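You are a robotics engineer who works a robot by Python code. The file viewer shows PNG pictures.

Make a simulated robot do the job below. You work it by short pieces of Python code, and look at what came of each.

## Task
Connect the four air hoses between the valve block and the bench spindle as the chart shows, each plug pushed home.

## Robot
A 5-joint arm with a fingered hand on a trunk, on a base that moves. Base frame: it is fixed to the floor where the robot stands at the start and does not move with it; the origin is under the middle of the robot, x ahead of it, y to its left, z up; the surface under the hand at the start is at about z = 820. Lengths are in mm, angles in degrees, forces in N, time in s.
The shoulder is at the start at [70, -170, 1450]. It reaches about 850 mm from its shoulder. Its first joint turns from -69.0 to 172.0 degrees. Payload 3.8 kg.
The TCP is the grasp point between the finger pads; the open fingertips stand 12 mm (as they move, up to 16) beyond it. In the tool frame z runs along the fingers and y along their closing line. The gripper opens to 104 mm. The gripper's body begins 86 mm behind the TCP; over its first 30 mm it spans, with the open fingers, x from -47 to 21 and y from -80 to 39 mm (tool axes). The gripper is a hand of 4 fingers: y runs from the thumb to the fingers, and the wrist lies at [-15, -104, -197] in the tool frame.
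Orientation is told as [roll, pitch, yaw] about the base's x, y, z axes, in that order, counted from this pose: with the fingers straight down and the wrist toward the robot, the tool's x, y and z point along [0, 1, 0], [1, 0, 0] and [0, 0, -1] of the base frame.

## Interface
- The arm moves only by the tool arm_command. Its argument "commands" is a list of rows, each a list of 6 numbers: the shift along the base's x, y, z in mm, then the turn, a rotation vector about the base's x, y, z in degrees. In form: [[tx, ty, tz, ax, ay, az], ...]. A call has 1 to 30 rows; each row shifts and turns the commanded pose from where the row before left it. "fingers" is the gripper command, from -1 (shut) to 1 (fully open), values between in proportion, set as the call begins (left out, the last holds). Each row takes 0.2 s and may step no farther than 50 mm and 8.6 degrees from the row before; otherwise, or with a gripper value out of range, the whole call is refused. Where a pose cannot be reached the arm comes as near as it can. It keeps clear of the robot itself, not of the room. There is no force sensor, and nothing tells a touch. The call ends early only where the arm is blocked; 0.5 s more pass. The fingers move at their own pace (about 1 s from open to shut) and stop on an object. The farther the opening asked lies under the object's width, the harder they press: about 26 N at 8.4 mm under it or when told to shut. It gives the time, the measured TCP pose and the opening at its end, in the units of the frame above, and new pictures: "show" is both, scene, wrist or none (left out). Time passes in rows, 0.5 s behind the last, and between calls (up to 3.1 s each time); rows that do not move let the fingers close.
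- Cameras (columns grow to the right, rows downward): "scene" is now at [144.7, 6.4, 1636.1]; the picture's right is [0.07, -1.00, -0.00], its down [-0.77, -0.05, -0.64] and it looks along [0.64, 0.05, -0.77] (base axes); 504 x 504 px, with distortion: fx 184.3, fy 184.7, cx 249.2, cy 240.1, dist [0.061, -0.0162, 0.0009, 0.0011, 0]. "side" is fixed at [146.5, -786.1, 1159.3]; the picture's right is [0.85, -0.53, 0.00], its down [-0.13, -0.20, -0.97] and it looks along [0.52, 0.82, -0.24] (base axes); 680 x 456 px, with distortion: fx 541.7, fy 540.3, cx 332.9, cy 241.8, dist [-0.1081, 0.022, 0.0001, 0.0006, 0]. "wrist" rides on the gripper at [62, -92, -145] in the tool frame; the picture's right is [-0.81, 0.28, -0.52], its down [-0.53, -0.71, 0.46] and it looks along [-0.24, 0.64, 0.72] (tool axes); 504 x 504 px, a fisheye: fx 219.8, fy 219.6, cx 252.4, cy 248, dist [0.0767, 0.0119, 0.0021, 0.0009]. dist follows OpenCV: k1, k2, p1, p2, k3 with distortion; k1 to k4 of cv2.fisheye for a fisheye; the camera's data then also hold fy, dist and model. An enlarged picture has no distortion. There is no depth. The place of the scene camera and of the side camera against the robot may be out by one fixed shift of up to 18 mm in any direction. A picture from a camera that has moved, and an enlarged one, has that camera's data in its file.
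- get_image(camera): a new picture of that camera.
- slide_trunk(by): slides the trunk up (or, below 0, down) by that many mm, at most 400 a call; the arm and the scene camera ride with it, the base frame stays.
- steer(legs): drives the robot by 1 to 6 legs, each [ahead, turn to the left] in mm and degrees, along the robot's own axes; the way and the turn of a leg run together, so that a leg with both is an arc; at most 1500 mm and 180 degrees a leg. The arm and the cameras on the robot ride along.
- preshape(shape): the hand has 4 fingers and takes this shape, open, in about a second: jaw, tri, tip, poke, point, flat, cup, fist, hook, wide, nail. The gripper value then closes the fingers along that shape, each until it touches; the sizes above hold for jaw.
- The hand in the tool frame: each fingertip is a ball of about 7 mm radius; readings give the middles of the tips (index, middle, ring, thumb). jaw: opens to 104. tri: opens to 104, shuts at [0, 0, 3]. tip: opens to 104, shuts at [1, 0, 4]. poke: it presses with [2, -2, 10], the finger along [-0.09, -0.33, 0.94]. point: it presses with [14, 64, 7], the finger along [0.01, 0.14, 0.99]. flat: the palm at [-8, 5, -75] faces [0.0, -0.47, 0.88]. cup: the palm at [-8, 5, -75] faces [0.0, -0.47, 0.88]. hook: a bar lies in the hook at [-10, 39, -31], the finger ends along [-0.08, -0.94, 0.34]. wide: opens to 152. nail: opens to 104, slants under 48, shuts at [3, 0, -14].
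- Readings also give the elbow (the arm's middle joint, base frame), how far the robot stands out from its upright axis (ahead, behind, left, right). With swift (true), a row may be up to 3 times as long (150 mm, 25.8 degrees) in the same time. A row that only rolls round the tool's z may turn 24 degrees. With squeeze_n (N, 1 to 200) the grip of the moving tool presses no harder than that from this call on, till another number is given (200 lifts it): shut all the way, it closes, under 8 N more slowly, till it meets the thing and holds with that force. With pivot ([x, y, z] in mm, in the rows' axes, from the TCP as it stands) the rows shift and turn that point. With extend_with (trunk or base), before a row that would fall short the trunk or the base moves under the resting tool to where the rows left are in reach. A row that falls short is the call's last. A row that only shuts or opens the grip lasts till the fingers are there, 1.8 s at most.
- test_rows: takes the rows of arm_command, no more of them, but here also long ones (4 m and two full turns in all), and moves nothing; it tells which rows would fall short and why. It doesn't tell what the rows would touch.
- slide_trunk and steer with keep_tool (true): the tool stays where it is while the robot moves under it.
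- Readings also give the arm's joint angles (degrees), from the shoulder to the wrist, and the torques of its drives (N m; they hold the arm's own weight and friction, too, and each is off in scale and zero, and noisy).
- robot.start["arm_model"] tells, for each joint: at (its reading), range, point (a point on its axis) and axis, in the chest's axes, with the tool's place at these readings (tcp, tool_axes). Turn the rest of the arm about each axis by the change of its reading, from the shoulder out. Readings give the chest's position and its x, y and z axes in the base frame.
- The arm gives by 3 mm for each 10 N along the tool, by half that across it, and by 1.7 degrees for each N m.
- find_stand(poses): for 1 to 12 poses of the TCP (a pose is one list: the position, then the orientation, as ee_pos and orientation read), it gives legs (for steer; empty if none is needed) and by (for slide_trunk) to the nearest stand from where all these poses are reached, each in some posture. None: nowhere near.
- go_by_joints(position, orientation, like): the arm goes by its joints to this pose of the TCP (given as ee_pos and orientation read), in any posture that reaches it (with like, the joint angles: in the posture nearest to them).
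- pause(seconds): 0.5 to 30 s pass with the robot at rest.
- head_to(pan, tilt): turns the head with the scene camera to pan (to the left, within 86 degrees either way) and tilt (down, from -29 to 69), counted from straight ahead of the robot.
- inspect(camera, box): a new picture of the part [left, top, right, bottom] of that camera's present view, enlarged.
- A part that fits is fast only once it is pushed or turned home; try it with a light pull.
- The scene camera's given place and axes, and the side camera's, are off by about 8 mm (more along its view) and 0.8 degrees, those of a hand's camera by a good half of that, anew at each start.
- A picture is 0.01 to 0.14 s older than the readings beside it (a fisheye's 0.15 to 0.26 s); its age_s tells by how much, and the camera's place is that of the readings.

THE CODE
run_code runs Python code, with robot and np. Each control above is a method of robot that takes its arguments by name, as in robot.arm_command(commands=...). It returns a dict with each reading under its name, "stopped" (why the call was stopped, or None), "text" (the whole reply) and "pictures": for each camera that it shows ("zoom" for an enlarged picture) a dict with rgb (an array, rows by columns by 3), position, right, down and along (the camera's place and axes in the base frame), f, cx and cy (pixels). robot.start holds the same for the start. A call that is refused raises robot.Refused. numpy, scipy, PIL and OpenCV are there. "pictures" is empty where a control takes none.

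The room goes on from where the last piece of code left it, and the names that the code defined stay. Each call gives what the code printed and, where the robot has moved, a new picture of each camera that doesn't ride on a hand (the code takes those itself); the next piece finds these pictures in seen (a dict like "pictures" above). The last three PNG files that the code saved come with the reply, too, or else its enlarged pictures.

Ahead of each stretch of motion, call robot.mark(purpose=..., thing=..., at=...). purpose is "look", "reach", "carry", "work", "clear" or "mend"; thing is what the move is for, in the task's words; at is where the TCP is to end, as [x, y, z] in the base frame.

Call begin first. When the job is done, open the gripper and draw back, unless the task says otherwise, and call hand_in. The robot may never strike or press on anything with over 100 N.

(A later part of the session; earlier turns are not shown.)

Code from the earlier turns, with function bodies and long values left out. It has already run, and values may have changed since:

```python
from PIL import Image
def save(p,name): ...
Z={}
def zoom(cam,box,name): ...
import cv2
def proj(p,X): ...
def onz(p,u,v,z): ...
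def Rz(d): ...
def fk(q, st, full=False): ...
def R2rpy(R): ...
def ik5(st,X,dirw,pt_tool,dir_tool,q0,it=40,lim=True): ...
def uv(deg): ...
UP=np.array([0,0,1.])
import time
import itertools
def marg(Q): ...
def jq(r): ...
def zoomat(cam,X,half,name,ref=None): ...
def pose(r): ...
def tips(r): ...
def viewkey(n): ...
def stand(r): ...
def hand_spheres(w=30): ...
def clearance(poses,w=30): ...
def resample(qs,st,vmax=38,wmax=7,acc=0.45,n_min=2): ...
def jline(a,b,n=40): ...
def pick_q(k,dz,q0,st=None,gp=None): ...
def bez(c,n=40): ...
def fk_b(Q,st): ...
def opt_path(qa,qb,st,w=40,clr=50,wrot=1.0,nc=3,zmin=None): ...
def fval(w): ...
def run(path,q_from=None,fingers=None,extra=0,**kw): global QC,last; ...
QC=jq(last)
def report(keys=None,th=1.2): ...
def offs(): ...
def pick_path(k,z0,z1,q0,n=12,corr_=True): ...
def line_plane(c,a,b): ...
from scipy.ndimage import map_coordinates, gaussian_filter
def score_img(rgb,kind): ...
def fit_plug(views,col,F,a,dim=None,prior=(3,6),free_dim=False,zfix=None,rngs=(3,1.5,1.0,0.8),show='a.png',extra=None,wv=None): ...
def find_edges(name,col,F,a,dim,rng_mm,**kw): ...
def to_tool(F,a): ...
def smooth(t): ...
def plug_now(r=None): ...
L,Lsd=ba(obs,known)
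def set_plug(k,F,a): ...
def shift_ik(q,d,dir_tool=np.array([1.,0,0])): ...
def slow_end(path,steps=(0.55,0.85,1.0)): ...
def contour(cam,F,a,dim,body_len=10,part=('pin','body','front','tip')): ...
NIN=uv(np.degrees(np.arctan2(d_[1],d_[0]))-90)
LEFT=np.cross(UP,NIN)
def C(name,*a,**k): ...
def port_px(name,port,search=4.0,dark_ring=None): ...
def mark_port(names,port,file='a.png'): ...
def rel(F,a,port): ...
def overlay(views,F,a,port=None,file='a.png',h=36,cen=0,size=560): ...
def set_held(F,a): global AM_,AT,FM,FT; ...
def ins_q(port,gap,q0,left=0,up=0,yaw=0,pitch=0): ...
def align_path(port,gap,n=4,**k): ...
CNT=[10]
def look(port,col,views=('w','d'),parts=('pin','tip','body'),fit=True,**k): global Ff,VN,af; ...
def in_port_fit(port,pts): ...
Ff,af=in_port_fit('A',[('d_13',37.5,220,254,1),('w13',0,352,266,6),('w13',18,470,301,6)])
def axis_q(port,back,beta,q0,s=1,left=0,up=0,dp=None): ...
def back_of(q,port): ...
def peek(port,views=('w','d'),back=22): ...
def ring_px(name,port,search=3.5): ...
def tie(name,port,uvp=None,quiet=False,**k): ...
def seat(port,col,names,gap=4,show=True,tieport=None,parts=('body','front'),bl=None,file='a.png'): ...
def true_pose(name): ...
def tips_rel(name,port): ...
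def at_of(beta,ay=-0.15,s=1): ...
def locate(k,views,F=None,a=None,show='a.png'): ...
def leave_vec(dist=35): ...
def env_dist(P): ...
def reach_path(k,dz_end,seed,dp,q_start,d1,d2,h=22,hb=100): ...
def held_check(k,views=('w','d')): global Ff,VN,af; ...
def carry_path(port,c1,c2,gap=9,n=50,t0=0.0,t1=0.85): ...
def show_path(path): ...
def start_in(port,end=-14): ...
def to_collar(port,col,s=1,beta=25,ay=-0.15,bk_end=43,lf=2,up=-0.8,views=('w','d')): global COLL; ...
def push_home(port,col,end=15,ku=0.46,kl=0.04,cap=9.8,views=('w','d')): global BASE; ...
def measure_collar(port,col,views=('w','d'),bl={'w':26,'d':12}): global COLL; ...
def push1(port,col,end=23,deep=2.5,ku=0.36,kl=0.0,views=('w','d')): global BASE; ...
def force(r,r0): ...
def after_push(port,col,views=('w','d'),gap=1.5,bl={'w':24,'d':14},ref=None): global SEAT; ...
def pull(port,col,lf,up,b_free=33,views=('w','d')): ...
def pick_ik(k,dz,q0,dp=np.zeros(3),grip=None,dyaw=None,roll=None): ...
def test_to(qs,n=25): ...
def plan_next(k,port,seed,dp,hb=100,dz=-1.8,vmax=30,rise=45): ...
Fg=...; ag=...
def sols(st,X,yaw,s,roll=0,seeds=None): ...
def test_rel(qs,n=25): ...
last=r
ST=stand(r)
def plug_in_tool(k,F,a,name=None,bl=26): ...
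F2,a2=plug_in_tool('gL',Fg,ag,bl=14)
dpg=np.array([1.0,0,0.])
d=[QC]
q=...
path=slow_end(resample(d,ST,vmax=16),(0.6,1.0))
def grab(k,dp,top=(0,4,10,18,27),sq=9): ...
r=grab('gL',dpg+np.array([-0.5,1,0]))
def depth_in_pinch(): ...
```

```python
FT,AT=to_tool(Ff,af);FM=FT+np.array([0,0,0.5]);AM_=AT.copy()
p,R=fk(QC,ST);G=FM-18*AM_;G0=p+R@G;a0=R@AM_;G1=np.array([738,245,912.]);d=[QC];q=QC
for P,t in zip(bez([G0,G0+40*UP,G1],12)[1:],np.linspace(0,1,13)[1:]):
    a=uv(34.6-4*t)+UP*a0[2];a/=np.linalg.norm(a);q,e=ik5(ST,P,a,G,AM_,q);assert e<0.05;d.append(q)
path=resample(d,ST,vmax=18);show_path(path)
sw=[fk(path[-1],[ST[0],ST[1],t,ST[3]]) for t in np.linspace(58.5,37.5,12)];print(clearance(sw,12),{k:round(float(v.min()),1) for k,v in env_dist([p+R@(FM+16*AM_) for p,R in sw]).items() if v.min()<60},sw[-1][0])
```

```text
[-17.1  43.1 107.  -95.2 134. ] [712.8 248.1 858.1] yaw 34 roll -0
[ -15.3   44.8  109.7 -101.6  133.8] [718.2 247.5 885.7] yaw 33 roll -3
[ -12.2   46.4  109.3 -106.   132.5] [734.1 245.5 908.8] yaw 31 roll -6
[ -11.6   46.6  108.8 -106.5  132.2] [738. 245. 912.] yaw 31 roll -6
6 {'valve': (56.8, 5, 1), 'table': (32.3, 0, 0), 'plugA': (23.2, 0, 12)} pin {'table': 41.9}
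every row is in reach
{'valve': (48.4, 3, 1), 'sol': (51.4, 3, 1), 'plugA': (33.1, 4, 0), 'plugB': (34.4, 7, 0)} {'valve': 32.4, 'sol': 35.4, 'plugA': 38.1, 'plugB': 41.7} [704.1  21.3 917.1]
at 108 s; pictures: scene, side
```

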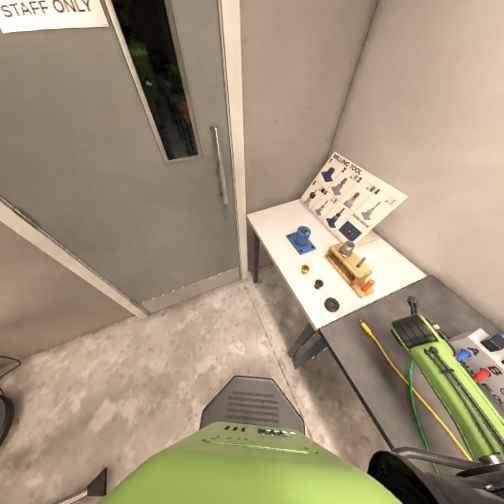

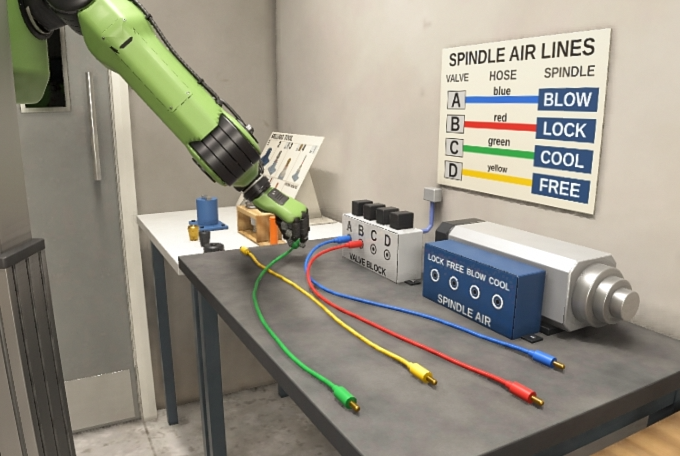

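```python
r=run(path)
r=robot.steer(legs=[[0,-20.0]]);last=r;ST=stand(r);print(r['stopped'],ST,r['ee_pos'],r['fingertips'],jq(r)-QC,offs()[0])
F,a=plug_now();CNT[0]+=1;i=CNT[0]
zoomat('side',[F],56,f'd_{i}');zoomat('wrist',[F],46,f'w{i}')
Ff,af,d=fit_plug({f'w{i}':dict(body_len=10),f'd_{i}':dict(body_len=27,part=('pin','tip','body'))},'g',F,a,prior=(3,8),rngs=(4,3,1.5,1,.8),show=None);overlay([f'w{i}',f'd_{i}'],Ff,af,None,cen=-8);print(to_tool(Ff,af));depth_in_pinch()
```

```text
t 109.8 stopped None ee [737.2, 245.7, 916.4] [20.7, -6.0, -61.6] w 5.5 meas-cmd [-0.1  0.5 -0.7] [0.0, 0.0, 0.14] dq [-0.   0.1 -0.1  0.3 -0. ] chest [116.2, 223.7, 1330.6]
  tips [0.9, 11.4, 4.6] [-0.4, -14.6, 3.1] torq [ 4.9 12.8  2.3 -0.   0.2]
{"joints allow a turn about the tool's z of": [0.0, 0.0]}
None [ 115.9  223.3   38.4 1330.6] [708.0, 30.0, 915.0] [[0.9, 11.4, 4.6], [-9.2, -3.3, -55.8], [-24.7, -6.2, -62.9], [0.6, -13.3, 3.3]] [-0.   0.1 -0.2  0.5 -0. ] [ 0.8 -0.6 -1.3]
d_40 6.04 times;  3271.5 [[341.3, 226.5]]
w40 5.16 times;  1134.0 [[263.3, 244.4]]
fit F [725.27, 33.04, 913.68] yaw 10.2 pitch 10.1 sd [0.05, 0.04, 0.06, 0.18, 0.19] {'w40': (51, 0.35), 'd_40': (23, 0.39)} 
(array([15.9, -0.6,  7.4]), array([ 1. , -0. ,  0.2]))
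grip 15.6 behind the front; axis beyond the tips by 0.6; tips 24.7 apart
at 113 s; pictures: scene, side, d_40.png, w40.png, a.png
```

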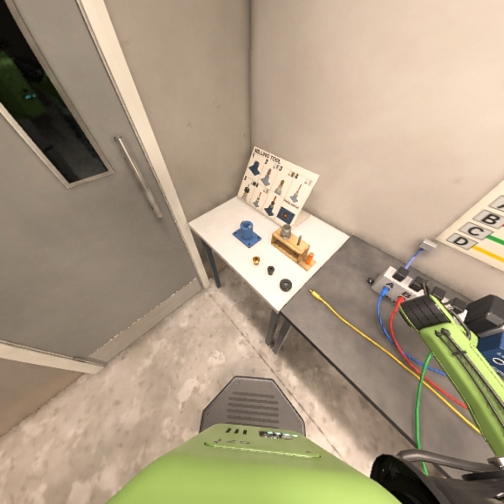

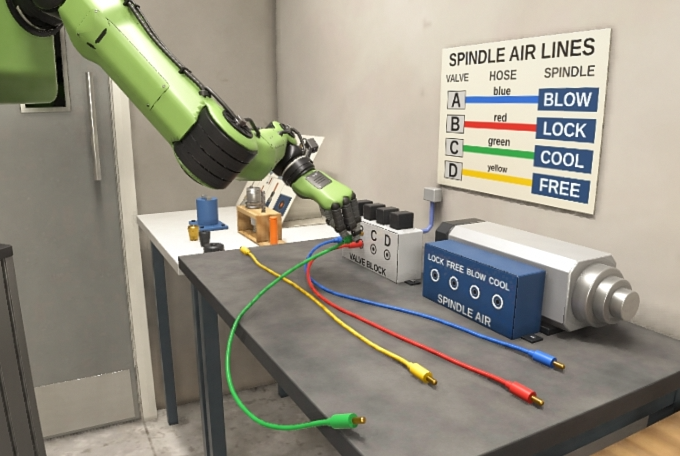

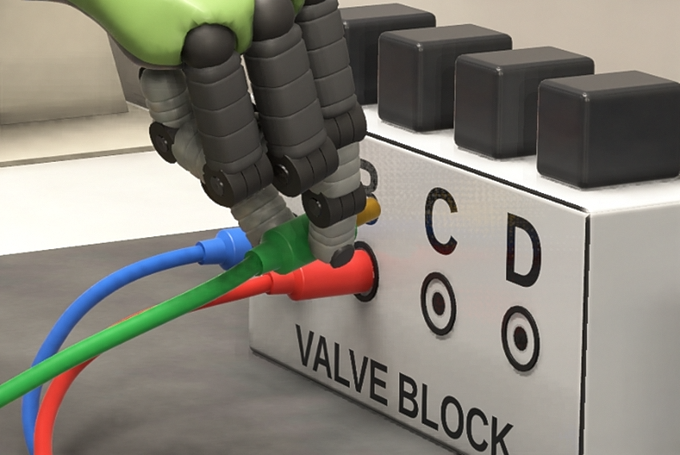

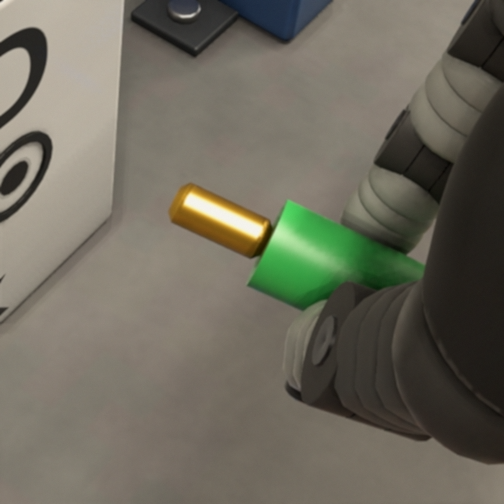

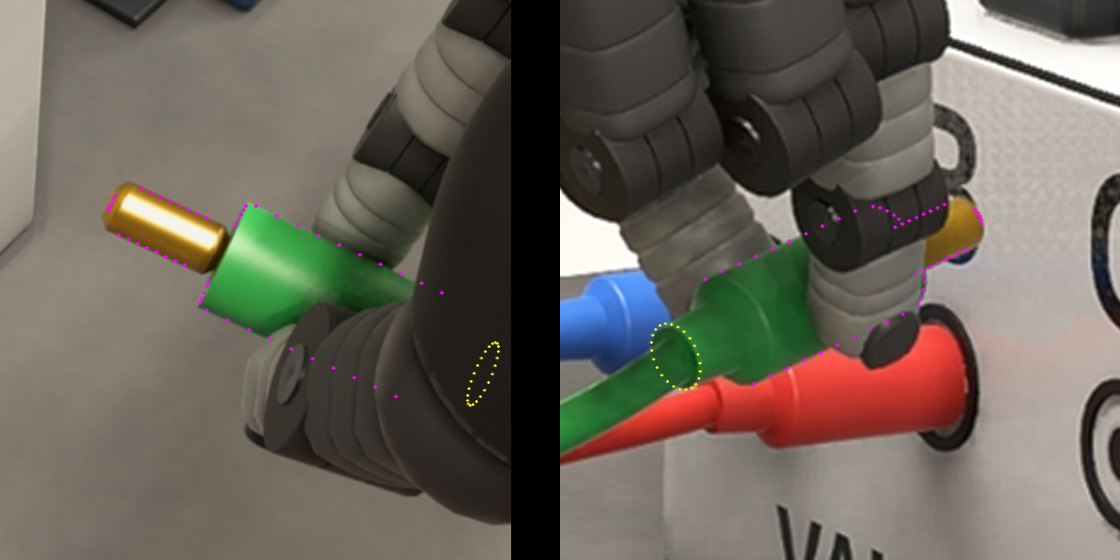

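```python
zoom('side',[215,330,395,456],'d_41');zoom('scene',[380,400,480,500],'s_41')
Z['d_full41']=seen['side'];Z['s_full41']=seen['scene']
print(onz(C('d_full41'),365,421,828.5),onz(C('d_full41'),329,421,828.5),[onz(C('d_full41'),u,v,820.8) for u,v in((184,259),(270,357),(356,455))])
w=robot.get_image(camera='wrist')['pictures']['wrist'];save(w,'c.png')
```

```text
d_41 3.48 times; it has an f, cx and cy of its own 1883.5 439.9 -308.4 (455, 680, 3)
s_41 4.96 times; it has an f, cx and cy of its own 914.2 -608.1 -744.3 (504, 504, 3)
[ 452.7 -376.1  828.5] [ 420.6 -355.7  828.5] [array([492.9, 374.5, 820.8]), array([ 441.8, -170.7,  820.8]), array([ 417.4, -410.6,  820.8])]
at 113 s; pictures: d_41.png, s_41.png, c.png
```

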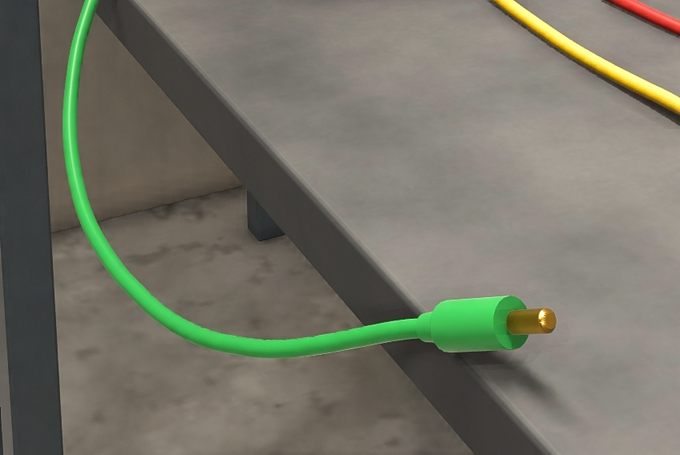

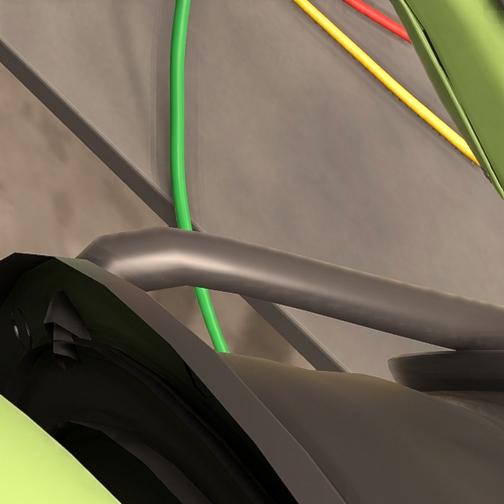

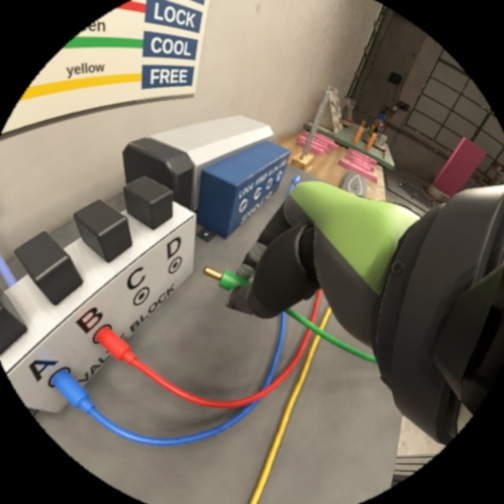

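```python
import shutil,importlib.util
print(shutil.which('gcc'),shutil.which('cc'),[m for m in('numba','skimage') if importlib.util.find_spec(m)])
def trace(rgb,col,start,direction,step=3.0,n=400,th=0.10):
    S=score_img(rgb,col);p=np.array(start,float);d=np.array(direction,float);d/=np.linalg.norm(d);out=[p.copy()];miss=0
    for i in range(n):
        c=p+step*d;nn=np.array([-d[1],d[0]]);ts=np.linspace(-4,4,33);s=map_coordinates(S,(c+ts[:,None]*nn)[:,::-1].T,order=1,mode='constant')
        if s.max()<th:
            miss+=1
            if miss>3: break
            p=c;continue
        miss=0;w=np.maximum(s-0.5*s.max(),0);c=c+nn*(w@ts)/w.sum();d2=(c-p)/np.linalg.norm(c-p);d=0.5*d+0.5*d2;d/=np.linalg.norm(d);p=c;out.append(p.copy())
    return np.array(out)
T35=trace(Z['d_full35']['rgb'],'g',(293,256),(-1,0.4));T41=trace(Z['d_full41']['rgb'],'g',(331,243),(-1,0.5));T0g=trace(Z['d_full0']['rgb'],'g',(207,263),(0.6,1))
im=Z['d_full41']['rgb'].copy()
for T,c in((T35,(255,0,255)),(T41,(255,0,0))):
    for u in T: cv2.circle(im,(int(round(u[0])),int(round(u[1]))),1,c,-1)
Image.fromarray(im[200:,150:450]).resize((900,768)).save('a.png')
H35=np.array([onz(C('d_full35'),*u,823.7) for u in T35]);print(H35[::6,:2].round(0).tolist(),np.linalg.norm(np.diff(H35,axis=0),axis=1).sum())
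H0=np.array([onz(C('d_full0'),*u,823.7) for u in T0g]);print(H0[::6,:2].round(0).tolist(),np.linalg.norm(np.diff(H0,axis=0),axis=1).sum())
Fgr,agr,d=fit_plug({'d_41':dict(body_len=26)},'g',[436,-368,833],uv(-35)+0.2*UP,prior=(8,20),rngs=(8,5,3,1.5,1),show='b.png')
```

```text
None None []
[[708.0, 258.0], [650.0, 226.0], [592.0, 178.0], [537.0, 90.0], [502.0, 4.0], [483.0, -67.0], [473.0, -124.0], [466.0, -174.0], [464.0, -216.0], [466.0, -250.0], [468.0, -282.0], [466.0, -315.0]] 688.0917813791375
[[523.0, 306.0], [506.0, 196.0], [505.0, 118.0], [501.0, 47.0], [494.0, -21.0], [482.0, -84.0], [474.0, -139.0], [465.0, -188.0], [463.0, -229.0], [465.0, -262.0], [465.0, -295.0], [460.0, -328.0]] 658.7927592787
fit F [437.64, -376.79, 834.7] yaw -68.8 pitch 23.2 sd [1.62, 2.25, 1.75, 4.65, 2.96] {'d_41': (46, 0.22)}
at 113 s; pictures: a.png, b.png
```

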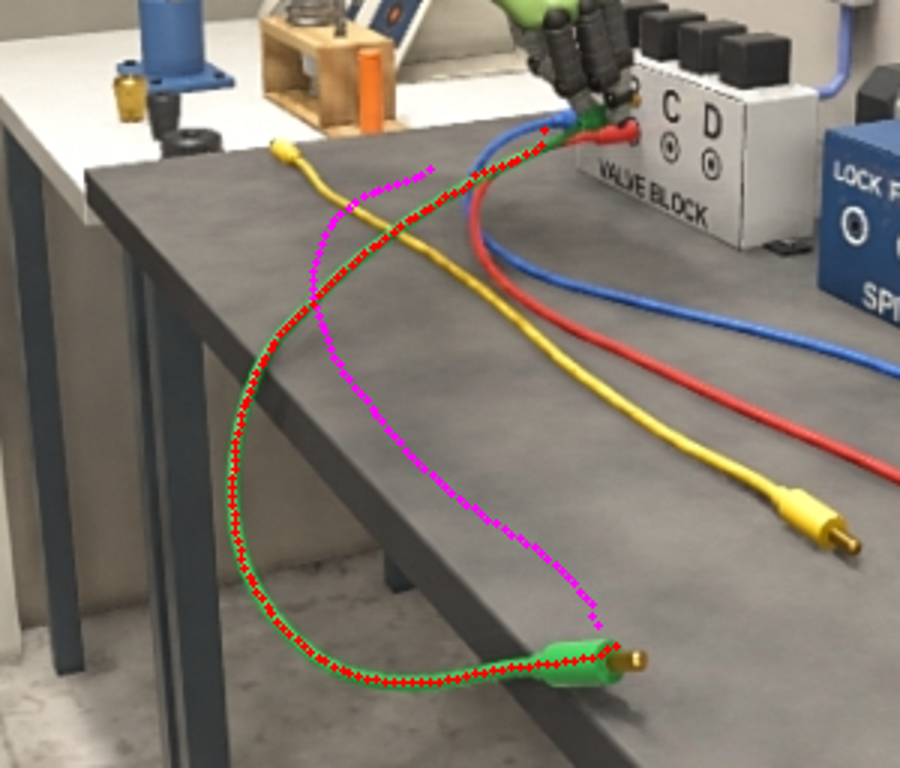

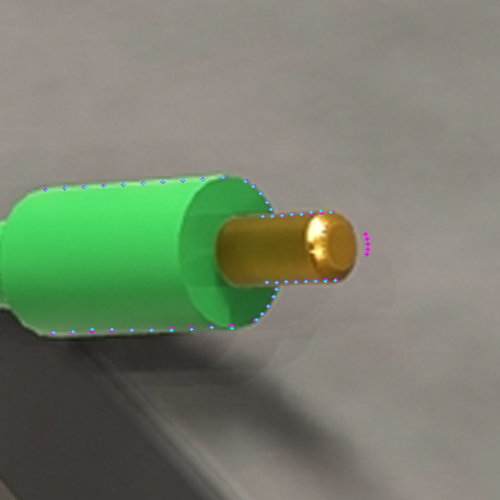

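```python
NS=25;HL=0.626;seg=np.r_[0.03,np.full(NS,HL/NS),0.009,0.028];NN=len(seg)+1   # node0 inside held plug, node1 collar rear ... far collar rear, body rear, body front
D2=np.zeros((NN-2,NN));wb=np.ones(NN-2)
for i in range(NN-2):
    a,b=seg[i],seg[i+1];D2[i,i:i+3]=np.array([1/a,-1/a-1/b,1/b]);wb[i]=1/((a+b)/2)
wb[0]=1/(seg[1]/2);wb[-2]=1/(seg[1]/2);wb[-1]*=60
KB=D2.T@(wb[:,None]*D2)
Wc=[];rc=[]
for i in range(2,NS+1):
    for t in (0,1/3,2/3): w=np.zeros(NN);w[i]=1-t;w[i+1]=t;Wc.append(w);rc.append(0.0028)
w=np.zeros(NN);w[NS+1]=1;Wc.append(w);rc.append(0.0044)
for t in (0,0.25,0.5,0.75,1): w=np.zeros(NN);w[NN-2]=1-t;w[NN-1]=t;Wc.append(w);rc.append(0.0074)
Wc=np.array(Wc);rc=np.array(rc)
E0=np.array([0.4418,-0.1707,0.8208]);EN=uv(-4.9)
def sdf(P):
    u=-(P-E0)@EN+0.002;z=P[...,2]-E0[2]+0.002;zb=(E0[2]-0.038)-P[...,2]
    zz=np.where(z>zb,z,zb);sg=np.where(z>zb,1.,-1.);uo,zo=np.maximum(u,0),np.maximum(zz,0);d=np.hypot(uo,zo);ins=d<1e-9
    n=(-EN*uo[...,None]+UP*(zo*sg)[...,None])/np.maximum(d,1e-9)[...,None]
    n=np.where(ins[...,None],np.where((u>zz)[...,None],-EN,UP*sg[...,None]),n)
    return np.where(ins,np.maximum(u,zz),d)-0.002,n
def simulate(X,V,par,traj,dt=0.01):
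    B=len(X);Lg,mp,mu=par.T;wn=np.zeros((B,NN));wn[:,:-1]+=np.r_[0,seg[1:NS+1],0,0]/2;wn[:,1:]+=np.r_[0,seg[1:NS+1],0,0]/2;wn[:,-2]+=mp*0.45;wn[:,-1]+=mp*0.55
    m=wn/9.81+1e-6;fr=np.arange(2,NN);nf=len(fr);kc=2000.;I3=np.eye(3);hist=[]
    A0=(Lg**3)[:,None,None]*KB*(1+0.02/dt)+np.einsum('bi,ij->bij',m*(1/dt**2+1.5/dt),np.eye(NN))
    Nf=np.zeros((B,len(rc)));vt=np.zeros((B,len(rc)))
    for P,a in traj:
        X0=X.copy();X=X+V*dt;X[:,1]=P;X[:,0]=P+0.03*a
        for it in range(3):
            c=Wc@X;d,n=sdf(c);pen=rc-d;act=pen>-(1e-5 if it else 2e-4)
            dv=Wc@(X-X0);dvt=dv-(dv*n).sum(-1,keepdims=True)*n
            if it: Nf=0.5*Nf+0.5*kc*np.maximum(pen,0)
            cf=mu[:,None]*Nf/np.maximum(np.linalg.norm(dvt,axis=-1),5e-6)*act
            nn=n[...,:,None]*n[...,None,:];Kc=(kc*act)[...,None,None]*nn+cf[...,None,None]*(I3-nn)
            f=-(Lg**3)[:,None,None]*(KB@(X+(X-X0)*0.02/dt))-(m/dt**2)[...,None]*(X-X0-V*dt)-(m*1.5/dt)[...,None]*(X-X0)-wn[...,None]*UP+Wc.T@((kc*pen*act)[...,None]*n-cf[...,None]*dvt)
            A=(WW.T@Kc.reshape(B,-1,9)).reshape(B,NN,NN,3,3)+A0[...,None,None]*I3
            A=A[:,2:,2:].transpose(0,1,3,2,4).reshape(B,3*nf,3*nf)
            e=X[:,2:]-X[:,1:-1];l=np.linalg.norm(e,axis=-1);t=e/l[...,None];J=np.zeros((B,nf,nf,3));ii=np.arange(nf);J[:,ii,ii]=t;J[:,ii[1:],ii[:-1]]=-t[:,1:];J=J.reshape(B,nf,3*nf)
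            K=np.block([[A,J.transpose(0,2,1)],[J,np.zeros((B,nf,nf))]]);s=np.linalg.solve(K,np.c_[f[:,2:].reshape(B,-1),seg[1:]-l][...,None])[...,0]
            X[:,2:]+=s[:,:3*nf].reshape(B,nf,3)
        V=(X-X0)/dt;hist.append(X.copy())
    return X,V,np.array(hist)
WW=(Wc[:,:,None]*Wc[:,None,:]).reshape(len(Wc),-1)
def dirv(yaw,pit): return uv(yaw)*np.cos(np.radians(pit))+UP*np.sin(np.radians(pit))
def mk(keys,dt=0.01):
    """keys: (duration, front-face position mm, yaw, pitch); eased straight legs"""
    out=[]
    for (t0,F0,y0,p0_),(T,F1,y1,p1) in zip(keys,keys[1:]):
        for s in smooth(np.arange(1,int(T/dt)+1)/int(T/dt)):
            a=dirv(y0+(y1-y0)*s,p0_+(p1-p0_)*s);out.append(((np.array(F0)+(np.array(F1)-np.array(F0))*s-37.5*a)/1000,a))
    return out
F0=np.array([728.3,259.5,828.4]);a0=uv(33);c0=F0-37.5*a0
H=np.r_[[c0],H35[5:-7],[[462,-304,825]]];H[1:-1,2]=823.8;sH=np.r_[0,np.cumsum(np.linalg.norm(np.diff(H,axis=0),axis=1))];print(sH[-1])
Hn=np.array([np.interp(np.linspace(0,sH[-1],NS+1),sH,H[:,j]) for j in range(3)]).T;ae=uv(-90)
Xi=np.r_[[c0+30*a0],Hn,[Hn[-1]+9*ae+[0,0,3.2],Hn[-1]+37*ae+[0,0,3.2]]]/1000
F1=np.array([753.5,254.5,913.7]);ctr=np.array([116,223.5,0])
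tr=mk([(0,F0,33,0),(0.3,F0,33,0),(0.8,[727.2,258.8,854.2],34.6,6.5),(1.0,F1,30.3,9)])
for s in smooth(np.arange(1,171)/170):
    a=dirv(30.3-20.1*s,10);tr.append(((Rz(-20.1*s)@(F1-ctr)+ctr-37.5*a)/1000,a))
tr+=[tr[-1]]*70;print(tr[-1][0]*1000+37.5*tr[-1][1])
PAR=np.array(list(itertools.product([0.10,0.13,0.17,0.22],[0.1,0.25,0.5],[0.3,0.6])))
t=time.time();Xe,Ve,hist=simulate(np.tile(Xi,(len(PAR),1,1)),np.zeros((len(PAR),NN,3)),PAR,tr);print(time.time()-t)
def score(X):
    s=np.linspace(1,NN-1,200);P=np.array([np.interp(s,np.arange(NN),X[:,j]) for j in range(3)]).T*1000;u=proj(C('d_full41'),P)
    return np.sqrt(np.mean(np.min(np.linalg.norm(T41[2:-3,None]-u[None],axis=-1),1)**2))
for p_,X in zip(PAR,Xe):
    a=X[-1]-X[-2];print(p_.round(2).tolist(),'rms px %.1f'%score(X),X[-1]*1000,'yaw %.0f pitch %.0f'%(np.degrees(np.arctan2(a[1],a[0])),np.degrees(np.arcsin(a[2]/0.028))),'min x %.0f z %.0f'%(X[:,0].min()*1000,X[:,2].min()*1000))
```

```text
636.4320339487969
[725.3  33.5 913.7]
18.110456466674805
[0.1, 0.1, 0.3] rms px 37.3 [ 455.3 -353.9  829.6] yaw -95 pitch 3 min x 433 z 818
[0.1, 0.1, 0.6] rms px 40.3 [ 457.1 -345.1  829.6] yaw -94 pitch 3 min x 456 z 824
[0.1, 0.25, 0.3] rms px 19.4 [ 466.3 -330.4  829. ] yaw -62 pitch 2 min x 395 z 759
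[0.1, 0.25, 0.6] rms px 42.8 [ 458.9 -336.7  828.3] yaw -98 pitch 1 min x 458 z 824
[0.1, 0.5, 0.3] rms px 39.0 [ 460.6 -340.2  828.2] yaw -94 pitch 0 min x 434 z 818
[0.1, 0.5, 0.6] rms px 43.2 [ 459.2 -339.2  828.2] yaw -98 pitch 0 min x 457 z 824
[0.13, 0.1, 0.3] rms px 49.8 [387.4 -84.3 432.3] yaw -108 pitch -72 min x 387 z 432
[0.13, 0.1, 0.6] rms px 38.1 [ 454.8 -359.1  829.6] yaw -95 pitch 3 min x 435 z 817
[0.13, 0.25, 0.3] rms px 19.3 [ 470.5 -354.2  828.7] yaw -65 pitch 1 min x 391 z 779
[0.13, 0.25, 0.6] rms px 42.0 [ 456.4 -346.   828.7] yaw -99 pitch 1 min x 455 z 824
[0.13, 0.5, 0.3] rms px 20.1 [ 471.5 -343.3  828.5] yaw -63 pitch 1 min x 387 z 777
[0.13, 0.5, 0.6] rms px 42.7 [ 458.1 -342.   828.2] yaw -100 pitch 0 min x 455 z 824
[0.17, 0.1, 0.3] rms px 59.9 [365.   18.4 427.2] yaw 161 pitch -84 min x 365 z 427
[0.17, 0.1, 0.6] rms px 1.8 [ 436.4 -387.3  840.9] yaw -72 pitch 26 min x 393 z 770
[0.17, 0.25, 0.3] rms px 2.2 [ 434.3 -391.8  839.9] yaw -72 pitch 25 min x 391 z 772
[0.17, 0.25, 0.6] rms px 18.1 [ 468.5 -367.8  829.5] yaw -66 pitch 3 min x 390 z 792
[0.17, 0.5, 0.3] rms px 16.2 [ 471.2 -356.8  830.2] yaw -58 pitch 4 min x 380 z 788
[0.17, 0.5, 0.6] rms px 22.5 [ 472.3 -345.   829. ] yaw -65 pitch 2 min x 386 z 789
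[0.22, 0.1, 0.3] rms px 75.2 [286.8  46.2 451. ] yaw 176 pitch -73 min x 287 z 451
[0.22, 0.1, 0.6] rms px 57.3 [295.6 -76.1 460. ] yaw -169 pitch -73 min x 296 z 460
[0.22, 0.25, 0.3] rms px 70.6 [326.2  50.1 438.4] yaw 157 pitch -80 min x 326 z 438
[0.22, 0.25, 0.6] rms px 4.1 [ 437.8 -402.6  836.9] yaw -70 pitch 19 min x 386 z 785
[0.22, 0.5, 0.3] rms px 57.0 [364.1 -63.7 434.6] yaw -113 pitch -77 min x 364 z 435
[0.22, 0.5, 0.6] rms px 15.9 [ 468.4 -371.8  830.1] yaw -63 pitch 4 min x 384 z 796
at 113 s; pictures: none, as the robot has not moved
```

```python
sel=[i for i in range(len(PAR)) if score(Xe[i])<5];PS=PAR[sel];XS=Xe[sel];VS=Ve[sel]
Fn=np.array([725.3,33.5,913.7]);FC=L['C']-25*NIN;FH=L['C']
def edge_in(P): return (P-E0*1000)@EN
def desc(X):
    X=X*1000;a=X[-1]-X[-2];return '%s yaw %.0f pit %.0f in %.0f/%.0f hose in %.0f z %.0f'%(X[-1].round(0).tolist(),np.degrees(np.arctan2(a[1],a[0])),np.degrees(np.arcsin(np.clip(a[2]/28,-1,1))),edge_in(X[-1]),edge_in(X[-2]),edge_in(X).min(),X[:,2].min())
def trial(name,keys):
    tr=mk([(0,Fn,10.2,10)]+keys+[(0.8,FH,-4.6,0),(0.8,FH,-4.6,0)]);X,V,h=simulate(XS.copy(),VS.copy(),PS,tr);print(name);[print('   ',desc(x)) for x in X];return h
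h=trial('direct',[(1.5,FC,-4.6,0)])
h=trial('left first',[(1.2,[745,140,930],15,10),(1.5,FC,-4.6,0)])
h=trial('retrace',[(1.7,[753,254,914],30,10),(2.5,FC+[0,0,45],-4.6,5),(0.6,FC,-4.6,0)])
h=trial('high over block',[(2,[860,100,1020],15,20),(2,FC+[-10,0,90],-4.6,10),(0.8,FC,-4.6,0)])
h=trial('high left',[(2,[820,230,1000],40,20),(2.5,FC+[-10,0,90],-4.6,10),(0.8,FC,-4.6,0)])
```

```text
direct
    [326.0, -45.0, 507.0] yaw -157 pit -75 in -126/-120 hose in -126 z 507
    [366.0, 86.0, 477.0] yaw -177 pit -84 in -98/-95 hose in -98 z 477
    [427.0, -406.0, 829.0] yaw -90 pit 2 in 5/3 hose in -3 z 824
left first
    [322.0, 10.0, 497.0] yaw -170 pit -75 in -134/-128 hose in -134 z 497
    [366.0, 102.0, 477.0] yaw -174 pit -84 in -99/-96 hose in -99 z 477
    [427.0, -407.0, 829.0] yaw -91 pit 2 in 5/3 hose in -3 z 824
retrace
    [324.0, 103.0, 490.0] yaw 176 pit -76 in -141/-134 hose in -141 z 490
    [376.0, 178.0, 482.0] yaw 161 pit -83 in -96/-92 hose in -96 z 482
    [299.0, -5.0, 510.0] yaw -169 pit -73 in -156/-148 hose in -156 z 510
high over block
    [315.0, 41.0, 497.0] yaw -174 pit -76 in -145/-138 hose in -145 z 497
    [361.0, 87.0, 478.0] yaw 178 pit -83 in -103/-99 hose in -103 z 478
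    [439.0, -410.0, 829.0] yaw -88 pit 2 in 18/14 hose in 4 z 824
high left
    [320.0, 84.0, 492.0] yaw 178 pit -76 in -143/-136 hose in -143 z 492
    [364.0, 128.0, 478.0] yaw 171 pit -83 in -103/-99 hose in -103 z 478
    [453.0, -393.0, 829.0] yaw -82 pit 2 in 30/24 hose in -2 z 823
at 113 s; pictures: none, as the robot has not moved
```

```python
def mkb(list_of_keys,dt):
    trs=[mk(k,dt) for k in list_of_keys];n=max(map(len,trs));trs=[t+[t[-1]]*(n-len(t)) for t in trs]
    return [(np.array([t[i][0] for t in trs]),np.array([t[i][1] for t in trs])) for i in range(n)]
def batch(list_of_keys,sets,dt=0.02,X0=None):
    ks=[k for k in list_of_keys for s in sets];idx=[s for k in list_of_keys for s in sets]
    X,V,h=simulate((XS if X0 is None else X0)[idx].copy(),VS[idx]*0,PS[idx],mkb(ks,dt),dt);return X.reshape(len(list_of_keys),len(sets),NN,3),h
cands=[]
for P in ([725,33,1100],[725,33,1200],[850,-100,1050],[900,-150,1050],[800,-100,1150],[850,-300,1100],[700,-150,1200],[900,0,1000],[600,-200,1250],[930,-200,1000]):
    for yaw,pit in ((10,10),(45,45)):
        cands.append([(0,Fn,10.2,10),(2.0,P,yaw,pit),(0.4,P,yaw,pit)])
t=time.time();X,h=batch(cands,[0,1]);print(time.time()-t)
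for k,x in zip(cands,X): print(k[1][1:],' | '.join(desc(y) for y in x))
X,h=batch([[(0,Fn,10.2,10),(3.0,Fn,10.2,10)]],[0,1,2]);print('stay',[desc(y) for y in X[0]])
```

```text
8.708207368850708
([725, 33, 1100], 10, 10) [403.0, 1.0, 533.0] yaw -178 pit -83 in -53/-50 hose in -53 z 533 | [412.0, 35.0, 529.0] yaw -171 pit -85 in -48/-45 hose in -48 z 529
([725, 33, 1100], 45, 45) [366.0, -3.0, 536.0] yaw 171 pit -78 in -90/-85 hose in -90 z 536 | [397.0, 22.0, 528.0] yaw 174 pit -85 in -61/-58 hose in -61 z 528
([725, 33, 1200], 10, 10) [403.0, -13.0, 618.0] yaw -175 pit -77 in -52/-46 hose in -52 z 618 | [426.0, 34.0, 612.0] yaw 162 pit -84 in -33/-30 hose in -33 z 612
([725, 33, 1200], 45, 45) [373.0, -12.0, 611.0] yaw 175 pit -72 in -82/-73 hose in -82 z 611 | [404.0, 28.0, 603.0] yaw 156 pit -80 in -55/-50 hose in -55 z 603
([850, -100, 1050], 10, 10) [331.0, 4.0, 619.0] yaw 161 pit -63 in -125/-113 hose in -125 z 619 | [391.0, -7.0, 608.0] yaw 149 pit -78 in -65/-60 hose in -65 z 608
([850, -100, 1050], 45, 45) [320.0, 6.0, 672.0] yaw 159 pit -52 in -137/-120 hose in -137 z 672 | [358.0, 2.0, 635.0] yaw 153 pit -69 in -98/-89 hose in -98 z 635
([900, -150, 1050], 10, 10) [337.0, -12.0, 692.0] yaw 160 pit -51 in -118/-101 hose in -118 z 692 | [372.0, -23.0, 668.0] yaw 157 pit -67 in -82/-72 hose in -82 z 668
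([900, -150, 1050], 45, 45) [330.0, 0.0, 737.0] yaw 158 pit -36 in -126/-104 hose in -126 z 737 | [349.0, -34.0, 697.0] yaw 162 pit -56 in -104/-88 hose in -104 z 697
([800, -100, 1150], 10, 10) [380.0, -17.0, 636.0] yaw 157 pit -70 in -75/-66 hose in -75 z 636 | [398.0, -26.0, 629.0] yaw 156 pit -77 in -56/-50 hose in -56 z 629
([800, -100, 1150], 45, 45) [349.0, 0.0, 656.0] yaw 159 pit -60 in -107/-94 hose in -107 z 656 | [378.0, -23.0, 639.0] yaw 154 pit -72 in -77/-68 hose in -77 z 639
([850, -300, 1100], 10, 10) [370.0, -6.0, 727.0] yaw 139 pit -44 in -85/-69 hose in -85 z 727 | [372.0, -136.0, 666.0] yaw 150 pit -68 in -72/-63 hose in -72 z 666
([850, -300, 1100], 45, 45) [375.0, -5.0, 791.0] yaw 138 pit -18 in -80/-59 hose in -80 z 791 | [351.0, -165.0, 687.0] yaw 154 pit -60 in -90/-77 hose in -90 z 687
([700, -150, 1200], 10, 10) [410.0, -74.0, 615.0] yaw 158 pit -81 in -40/-36 hose in -40 z 615 | [407.0, -153.0, 607.0] yaw -158 pit -83 in -36/-33 hose in -36 z 607
([700, -150, 1200], 45, 45) [384.0, -12.0, 623.0] yaw 137 pit -69 in -71/-63 hose in -71 z 623 | [398.0, -89.0, 602.0] yaw 153 pit -81 in -51/-46 hose in -51 z 602
([900, 0, 1000], 10, 10) [312.0, -18.0, 652.0] yaw 179 pit -56 in -143/-127 hose in -143 z 652 | [382.0, 38.0, 621.0] yaw 159 pit -76 in -77/-71 hose in -77 z 621
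([900, 0, 1000], 45, 45) [301.0, -27.0, 697.0] yaw 177 pit -45 in -153/-133 hose in -153 z 697 | [334.0, 6.0, 659.0] yaw 172 pit -62 in -122/-109 hose in -122 z 659
([600, -200, 1250], 10, 10) [423.0, -244.0, 624.0] yaw -145 pit -87 in -12/-11 hose in -12 z 624 | [423.0, -255.0, 623.0] yaw -119 pit -85 in -11/-10 hose in -11 z 623
([600, -200, 1250], 45, 45) [402.0, -177.0, 598.0] yaw 158 pit -82 in -39/-35 hose in -39 z 598 | [407.0, -255.0, 595.0] yaw -148 pit -85 in -27/-25 hose in -27 z 595
([930, -200, 1000], 10, 10) [334.0, -6.0, 732.0] yaw 153 pit -38 in -121/-101 hose in -121 z 732 | [353.0, -41.0, 693.0] yaw 159 pit -57 in -99/-84 hose in -99 z 693
([930, -200, 1000], 45, 45) [337.0, -5.0, 784.0] yaw 155 pit -19 in -119/-94 hose in -119 z 784 | [341.0, -60.0, 741.0] yaw 158 pit -40 in -110/-89 hose in -110 z 741
stay ['[357.0, -53.0, 439.0] yaw 179 pit -84 in -95/-92 hose in -95 z 439', '[386.0, 7.0, 424.0] yaw 142 pit -87 in -71/-70 hose in -71 z 424', '[435.0, -405.0, 837.0] yaw -71 pit 18 in 13/2 hose in -53 z 787']
at 113 s; pictures: none, as the robot has not moved
```

```python
tr=mk([(0,F0,33,0),(0.3,F0,33,0),(0.8,[727.2,258.8,854.2],34.6,6.5),(1.0,F1,30.3,9)],0.0125)
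for s in smooth(np.arange(1,137)/136):
    a=dirv(30.3-20.1*s,10);tr.append(((Rz(-20.1*s)@(F1-ctr)+ctr-37.5*a)/1000,a))
tr+=[tr[-1]]*160
rng=np.random.default_rng(1);n=72;Lg=rng.uniform(0.15,0.25,n);mu=rng.uniform(0.4,1.05,n);mp=np.clip(Lg**3*rng.uniform(10,18,n)/mu-0.03,0.03,0.6);PAR=np.c_[Lg,mp,mu]
t=time.time();Xe,Ve,hist=simulate(np.tile(Xi,(n,1,1)),np.zeros((n,NN,3)),PAR,tr,0.0125);print(time.time()-t)
sc=np.array([score(X) for X in Xe]);mv=np.linalg.norm(hist[-1,:,-1]-hist[-60,:,-1],axis=1)*1000
for i in np.argsort(sc)[:16]: print(PAR[i].round(3).tolist(),'rms %.1f moved %.1f'%(sc[i],mv[i]),desc(Xe[i]))
```

```text
48.25704312324524
[0.176, 0.135, 0.516] rms 2.3 moved 0.3 [434.0, -392.0, 840.0] yaw -72 pit 25 in 11/2 hose in -49 z 773
[0.163, 0.059, 0.644] rms 2.5 moved 0.2 [434.0, -376.0, 841.0] yaw -72 pit 29 in 10/1 hose in -53 z 767
[0.169, 0.083, 0.471] rms 2.5 moved 0.3 [433.0, -392.0, 841.0] yaw -73 pit 27 in 10/1 hose in -49 z 770
[0.19, 0.172, 0.606] rms 2.7 moved 0.3 [439.0, -390.0, 838.0] yaw -70 pit 21 in 16/5 hose in -54 z 778
[0.199, 0.15, 0.571] rms 2.8 moved 0.2 [435.0, -395.0, 839.0] yaw -71 pit 22 in 13/2 hose in -52 z 779
[0.195, 0.216, 0.507] rms 2.8 moved 0.5 [439.0, -394.0, 838.0] yaw -70 pit 20 in 16/5 hose in -53 z 779
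[0.201, 0.149, 0.674] rms 2.8 moved 0.3 [439.0, -393.0, 838.0] yaw -70 pit 21 in 16/5 hose in -53 z 779
[0.202, 0.081, 0.964] rms 2.9 moved 0.3 [438.0, -392.0, 839.0] yaw -71 pit 22 in 15/5 hose in -52 z 779
[0.205, 0.098, 0.829] rms 2.9 moved 0.3 [439.0, -393.0, 838.0] yaw -70 pit 21 in 16/5 hose in -53 z 780
[0.204, 0.181, 0.647] rms 3.0 moved 0.3 [439.0, -394.0, 838.0] yaw -69 pit 20 in 16/5 hose in -54 z 780
[0.203, 0.173, 0.558] rms 3.0 moved 0.3 [436.0, -396.0, 838.0] yaw -71 pit 21 in 13/2 hose in -52 z 780
[0.197, 0.117, 0.775] rms 3.1 moved 0.2 [438.0, -396.0, 838.0] yaw -71 pit 21 in 15/5 hose in -52 z 779
[0.215, 0.13, 0.914] rms 3.2 moved 0.2 [439.0, -393.0, 838.0] yaw -69 pit 20 in 17/5 hose in -54 z 781
[0.198, 0.209, 0.486] rms 3.2 moved 0.2 [436.0, -397.0, 838.0] yaw -71 pit 21 in 13/3 hose in -52 z 780
[0.211, 0.193, 0.753] rms 3.2 moved 0.2 [439.0, -394.0, 838.0] yaw -69 pit 20 in 17/5 hose in -54 z 782
[0.192, 0.05, 0.997] rms 3.3 moved 0.2 [436.0, -393.0, 839.0] yaw -73 pit 22 in 13/4 hose in -49 z 778
at 113 s; pictures: none, as the robot has not moved
```

```python
o=np.argsort(sc);sel=[o[0],o[1],o[3],o[7]];PS=PAR[sel];XS=Xe[sel];VS=Ve[sel]*0
cands=[[(0,Fn,10.2,10),(2.0,Fn,10.2,10)],[(0,Fn,10.2,10),(1.5,FC,-4.6,0),(0.5,FH,-4.6,0)]]
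for P in ([725,33,1100],[745,140,930],[760,60,1000],[850,-100,1050],[850,-300,1100],[900,0,1000],[820,230,1000],[770,-60,900],[740,-150,1000]):
    for yaw,pit in ((10,10),(45,20)):
        cands.append([(0,Fn,10.2,10),(1.6,P,yaw,pit),(0.4,P,yaw,pit)])
t=time.time();X,h=batch(cands,[0,1,2,3],0.0125);print(time.time()-t)
def short(X):
    X=X*1000;a=X[-1]-X[-2]
    return 'FELL' if X[-1,2]<800 else '(%.0f,%.0f,%.0f) y%.0f in%.0f h%.0f'%(*X[-1],np.degrees(np.arctan2(a[1],a[0])),edge_in((X[-1]+X[-2])/2),edge_in(X).min())
for k,x in zip(cands,X): print(k[1][1:],' | '.join(short(y) for y in x))
```

```text
20.022916316986084
(array([725.3,  33.5, 913.7]), 10.2, 10) (433,-393,840) y-72 in6 h-50 | FELL | (436,-391,839) y-71 in8 h-53 | (436,-394,839) y-71 in8 h-52
(array([765.9,  70.1, 870.6]), -4.6, 0) FELL | FELL | (429,-394,830) y-87 in5 h-11 | (429,-395,830) y-87 in4 h-12
([725, 33, 1100], 10, 10) (426,-396,832) y-90 in2 h-5 | FELL | (427,-395,832) y-90 in3 h-4 | (427,-397,832) y-89 in3 h-4
([725, 33, 1100], 45, 20) FELL | FELL | (430,-394,835) y-83 in5 h-16 | (430,-396,835) y-83 in5 h-15
([745, 140, 930], 10, 10) FELL | FELL | (427,-393,829) y-90 in3 h-4 | (426,-393,830) y-90 in2 h-6
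([745, 140, 930], 45, 20) FELL | FELL | (432,-394,831) y-82 in6 h-20 | (431,-396,831) y-82 in6 h-19
([760, 60, 1000], 10, 10) (428,-395,833) y-85 in3 h-16 | FELL | (430,-394,833) y-85 in5 h-15 | (430,-396,833) y-85 in5 h-15
([760, 60, 1000], 45, 20) FELL | FELL | FELL | (434,-395,834) y-77 in7 h-27
([850, -100, 1050], 10, 10) FELL | FELL | FELL | FELL
([850, -100, 1050], 45, 20) FELL | FELL | FELL | FELL
([850, -300, 1100], 10, 10) FELL | FELL | FELL | FELL
([850, -300, 1100], 45, 20) FELL | FELL | FELL | FELL
([900, 0, 1000], 10, 10) FELL | FELL | FELL | FELL
([900, 0, 1000], 45, 20) FELL | FELL | FELL | FELL
([820, 230, 1000], 10, 10) FELL | FELL | (410,-258,816) y-117 in-19 h-24 | (416,-267,822) y-118 in-12 h-17
([820, 230, 1000], 45, 20) FELL | FELL | (446,-316,829) y-121 in23 h17 | (411,-295,826) y-128 in-12 h-20
([770, -60, 900], 10, 10) FELL | FELL | (436,-393,836) y-65 in7 h-61 | (439,-393,836) y-65 in10 h-60
([770, -60, 900], 45, 20) FELL | FELL | FELL | FELL
([740, -150, 1000], 10, 10) FELL | FELL | FELL | (436,-392,840) y-67 in7 h-55
([740, -150, 1000], 45, 20) FELL | FELL | FELL | FELL
at 113 s; pictures: none, as the robot has not moved
```

```python
def simulate(X,V,par,traj,dt=0.01,its=3):
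    B=len(X);Lg,mp,mu=par.T;wn=np.zeros((B,NN));wn[:,:-1]+=np.r_[0,seg[1:NS+1],0,0]/2;wn[:,1:]+=np.r_[0,seg[1:NS+1],0,0]/2;wn[:,-2]+=mp*0.45;wn[:,-1]+=mp*0.55
    m=wn/9.81+1e-6;nf=NN-2;kc=2000.;I3=np.eye(3);hist=[]
    A0=(Lg**3)[:,None,None]*KB*(1+0.02/dt)+np.einsum('bi,ij->bij',m*(1/dt**2+1.5/dt),np.eye(NN))
    Nf=kc*np.maximum(rc-sdf(Wc@X)[0],0)
    for P,a in traj:
        X0=X.copy();X=X+V*dt;X[:,1]=P;X[:,0]=P+0.03*a
        for it in range(its):
            c=Wc@X;d,n=sdf(c);pen=rc-d;act=pen>-(1e-5 if it else 2e-4)
            dv=Wc@(X-X0);dvt=dv-(dv*n).sum(-1,keepdims=True)*n
            if it: Nf=0.5*Nf+0.5*kc*np.maximum(pen,0)
            cf=mu[:,None]*Nf/np.maximum(np.linalg.norm(dvt,axis=-1),5e-6)*act
            nn=n[...,:,None]*n[...,None,:];Kc=(kc*act)[...,None,None]*nn+cf[...,None,None]*(I3-nn)
            f=-(Lg**3)[:,None,None]*(KB@(X+(X-X0)*0.02/dt))-(m/dt**2)[...,None]*(X-X0-V*dt)-(m*1.5/dt)[...,None]*(X-X0)-wn[...,None]*UP+Wc.T@((kc*pen*act)[...,None]*n-cf[...,None]*dvt)
            A=(WW.T@Kc.reshape(B,-1,9)).reshape(B,NN,NN,3,3)+A0[...,None,None]*I3
            A=A[:,2:,2:].transpose(0,1,3,2,4).reshape(B,3*nf,3*nf)
            e=X[:,2:]-X[:,1:-1];l=np.linalg.norm(e,axis=-1);t=e/l[...,None];J=np.zeros((B,nf,nf,3));ii=np.arange(nf);J[:,ii,ii]=t;J[:,ii[1:],ii[:-1]]=-t[:,1:];J=J.reshape(B,nf,3*nf)
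            K=np.block([[A,J.transpose(0,2,1)],[J,np.zeros((B,nf,nf))]]);s=np.linalg.solve(K,np.c_[f[:,2:].reshape(B,-1),seg[1:]-l][...,None])[...,0]
            X[:,2:]+=s[:,:3*nf].reshape(B,nf,3)
        V=(X-X0)/dt;hist.append(X.copy())
    return X,V,np.array(hist)
sel=[o[i] for i in (0,1,2,3,4,5,7,15)];PS=PAR[sel];XS=Xe[sel];VS=Ve[sel]*0
tail=[(0.4,FH,-4.6,0),(0.3,FH,-4.6,0)]
V_={'stay':[(2.0,Fn,10.2,10)],'direct':[(2.0,FC,-4.6,0)]+tail}
for nm,P,yaw,pit in (('turn first',Fn,-4.6,0),('turn more',Fn,-20,0),('down first',[725,33,872],5,0),('fwd first',[766,33,914],-4.6,5),('left first',[725,70,914],0,5),('high',[750,60,1000],-4.6,0),('high neg',[740,60,1000],-25,-10),('nose down',[745,55,930],-4.6,-20)):
    V_[nm]=[(1.2,P,yaw,pit),(1.2,FC,-4.6,0)]+tail
cands=[[(0,Fn,10.2,10)]+v for v in V_.values()]
t=time.time();X,h=batch(cands,range(8),0.0125);print(time.time()-t)
for k,x in zip(V_,X): print(k.ljust(11),' | '.join('FELL' if y[-1,2]<0.8 else 'in%.0f'%edge_in((y[-1]+y[-2])*500) for y in x))
```

```text
27.210050582885742
stay        in6 | in4 | FELL | in10 | in7 | in8 | in9 | in8
direct      FELL | FELL | FELL | in6 | FELL | in6 | in3 | FELL
turn first  FELL | FELL | FELL | in6 | FELL | in5 | in4 | FELL
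turn more   FELL | FELL | FELL | in5 | FELL | in5 | in4 | FELL
down first  FELL | FELL | FELL | in4 | FELL | in4 | FELL | FELL
fwd first   FELL | FELL | FELL | in6 | FELL | in6 | in6 | FELL
left first  FELL | FELL | FELL | in6 | FELL | in5 | in4 | FELL
high        FELL | FELL | FELL | in5 | FELL | in5 | in3 | FELL
high neg    FELL | FELL | FELL | in5 | FELL | in5 | in5 | in3
nose down   FELL | FELL | FELL | in5 | in3 | in5 | in5 | FELL
at 113 s; pictures: none, as the robot has not moved
```

```python
set_held(Ff,af)
path=resample(carry_path('C',[np.array([18,8,0.])],[-8*NIN-6*LEFT+22*UP],gap=7,t0=0,t1=0.8),ST,vmax=6,wmax=2.2);show_path(path)
robot.mark(purpose='carry',thing='green hose plug to valve port C',at=fk(path[-1],ST)[0].round(0).tolist())
r=run(path);look('C','g',rngs=(3.5,2.5,1.5,1,0.8));depth_in_pinch()
```

```text
[ -10.8   46.4  108.3 -106.8  131.7] [709.4  30.6 910.5] yaw 10 roll -6
[  -6.6   44.6  105.  -108.5  129.4] [717.5  36.  908.8] yaw 8 roll -5
[  -1.7   42.4  100.7 -110.6  127.3] [725.   43.1 905. ] yaw 4 roll -4
[   2.9   40.3   95.9 -112.2  126. ] [731.8  50.6 899.6] yaw 1 roll -3
[   6.9   38.6   91.  -113.   125.3] [737.7  57.9 893. ] yaw -2 roll -2
[   9.9   37.1   86.6 -112.8  125.1] [743.1  64.4 885.2] yaw -4 roll -0
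[  11.2   36.2   83.9 -110.9  125.2] [747.9  69.6 876.1] yaw -5 roll 1
[  11.5   35.8   82.6 -109.7  125.2] [750.3  71.4 870.6] yaw -5 roll 1
[  11.5   35.8   82.6 -109.7  125.2] [750.3  71.4 870.6] yaw -5 roll 1
15 {'valve': (31.1, 14, 0), 'sol': (28.0, 14, 6), 'table': (45.7, 14, 1), 'plugB': (23.7, 14, 0)} pin {'valve': 6.4, 'sol': 20.9, 'plugB': 42.2}
every row is in reach
t 116.2 stopped None ee [752.6, 71.8, 875.1] [10.3, 1.3, -95.1] w 4.7 meas-cmd [ 1.8  0.4 -1.3] [0.01, 0.11, 0.45] dq [-0.   0.  -0.2  0.4 -0.3] chest [116.1, 223.6, 1330.6]
  tips [1.0, 12.0, 5.4] [1.6, -14.3, 3.9] torq [ 8.8 11.1  3.  -0.   0.2]
{"joints allow a turn about the tool's z of": [0.0, 0.0]}
tie w41 C score 67 shift [ 0.2  0.4 -0.2]
tie d_41 C score 115 shift [ 0.1 -0.1 -0.1]
fit F [770.22, 70.1, 871.18] yaw -4.4 pitch 2.1 sd [0.05, 0.03, 0.05, 0.18, 0.17] {'w41': (40, 0.24), 'd_41': (30, 0.28)} 
tip: gap 5.0 left 0.4 up 1.2 | yaw 0.2 pitch 2.1 | front gap 20.7 | tool [16.7  0.2  7. ] [0.99, -0.013, 0.142]
grip 15.6 behind the front; axis beyond the tips by 0.1; tips 26.3 apart
at 116 s; pictures: scene, side, a.png
```

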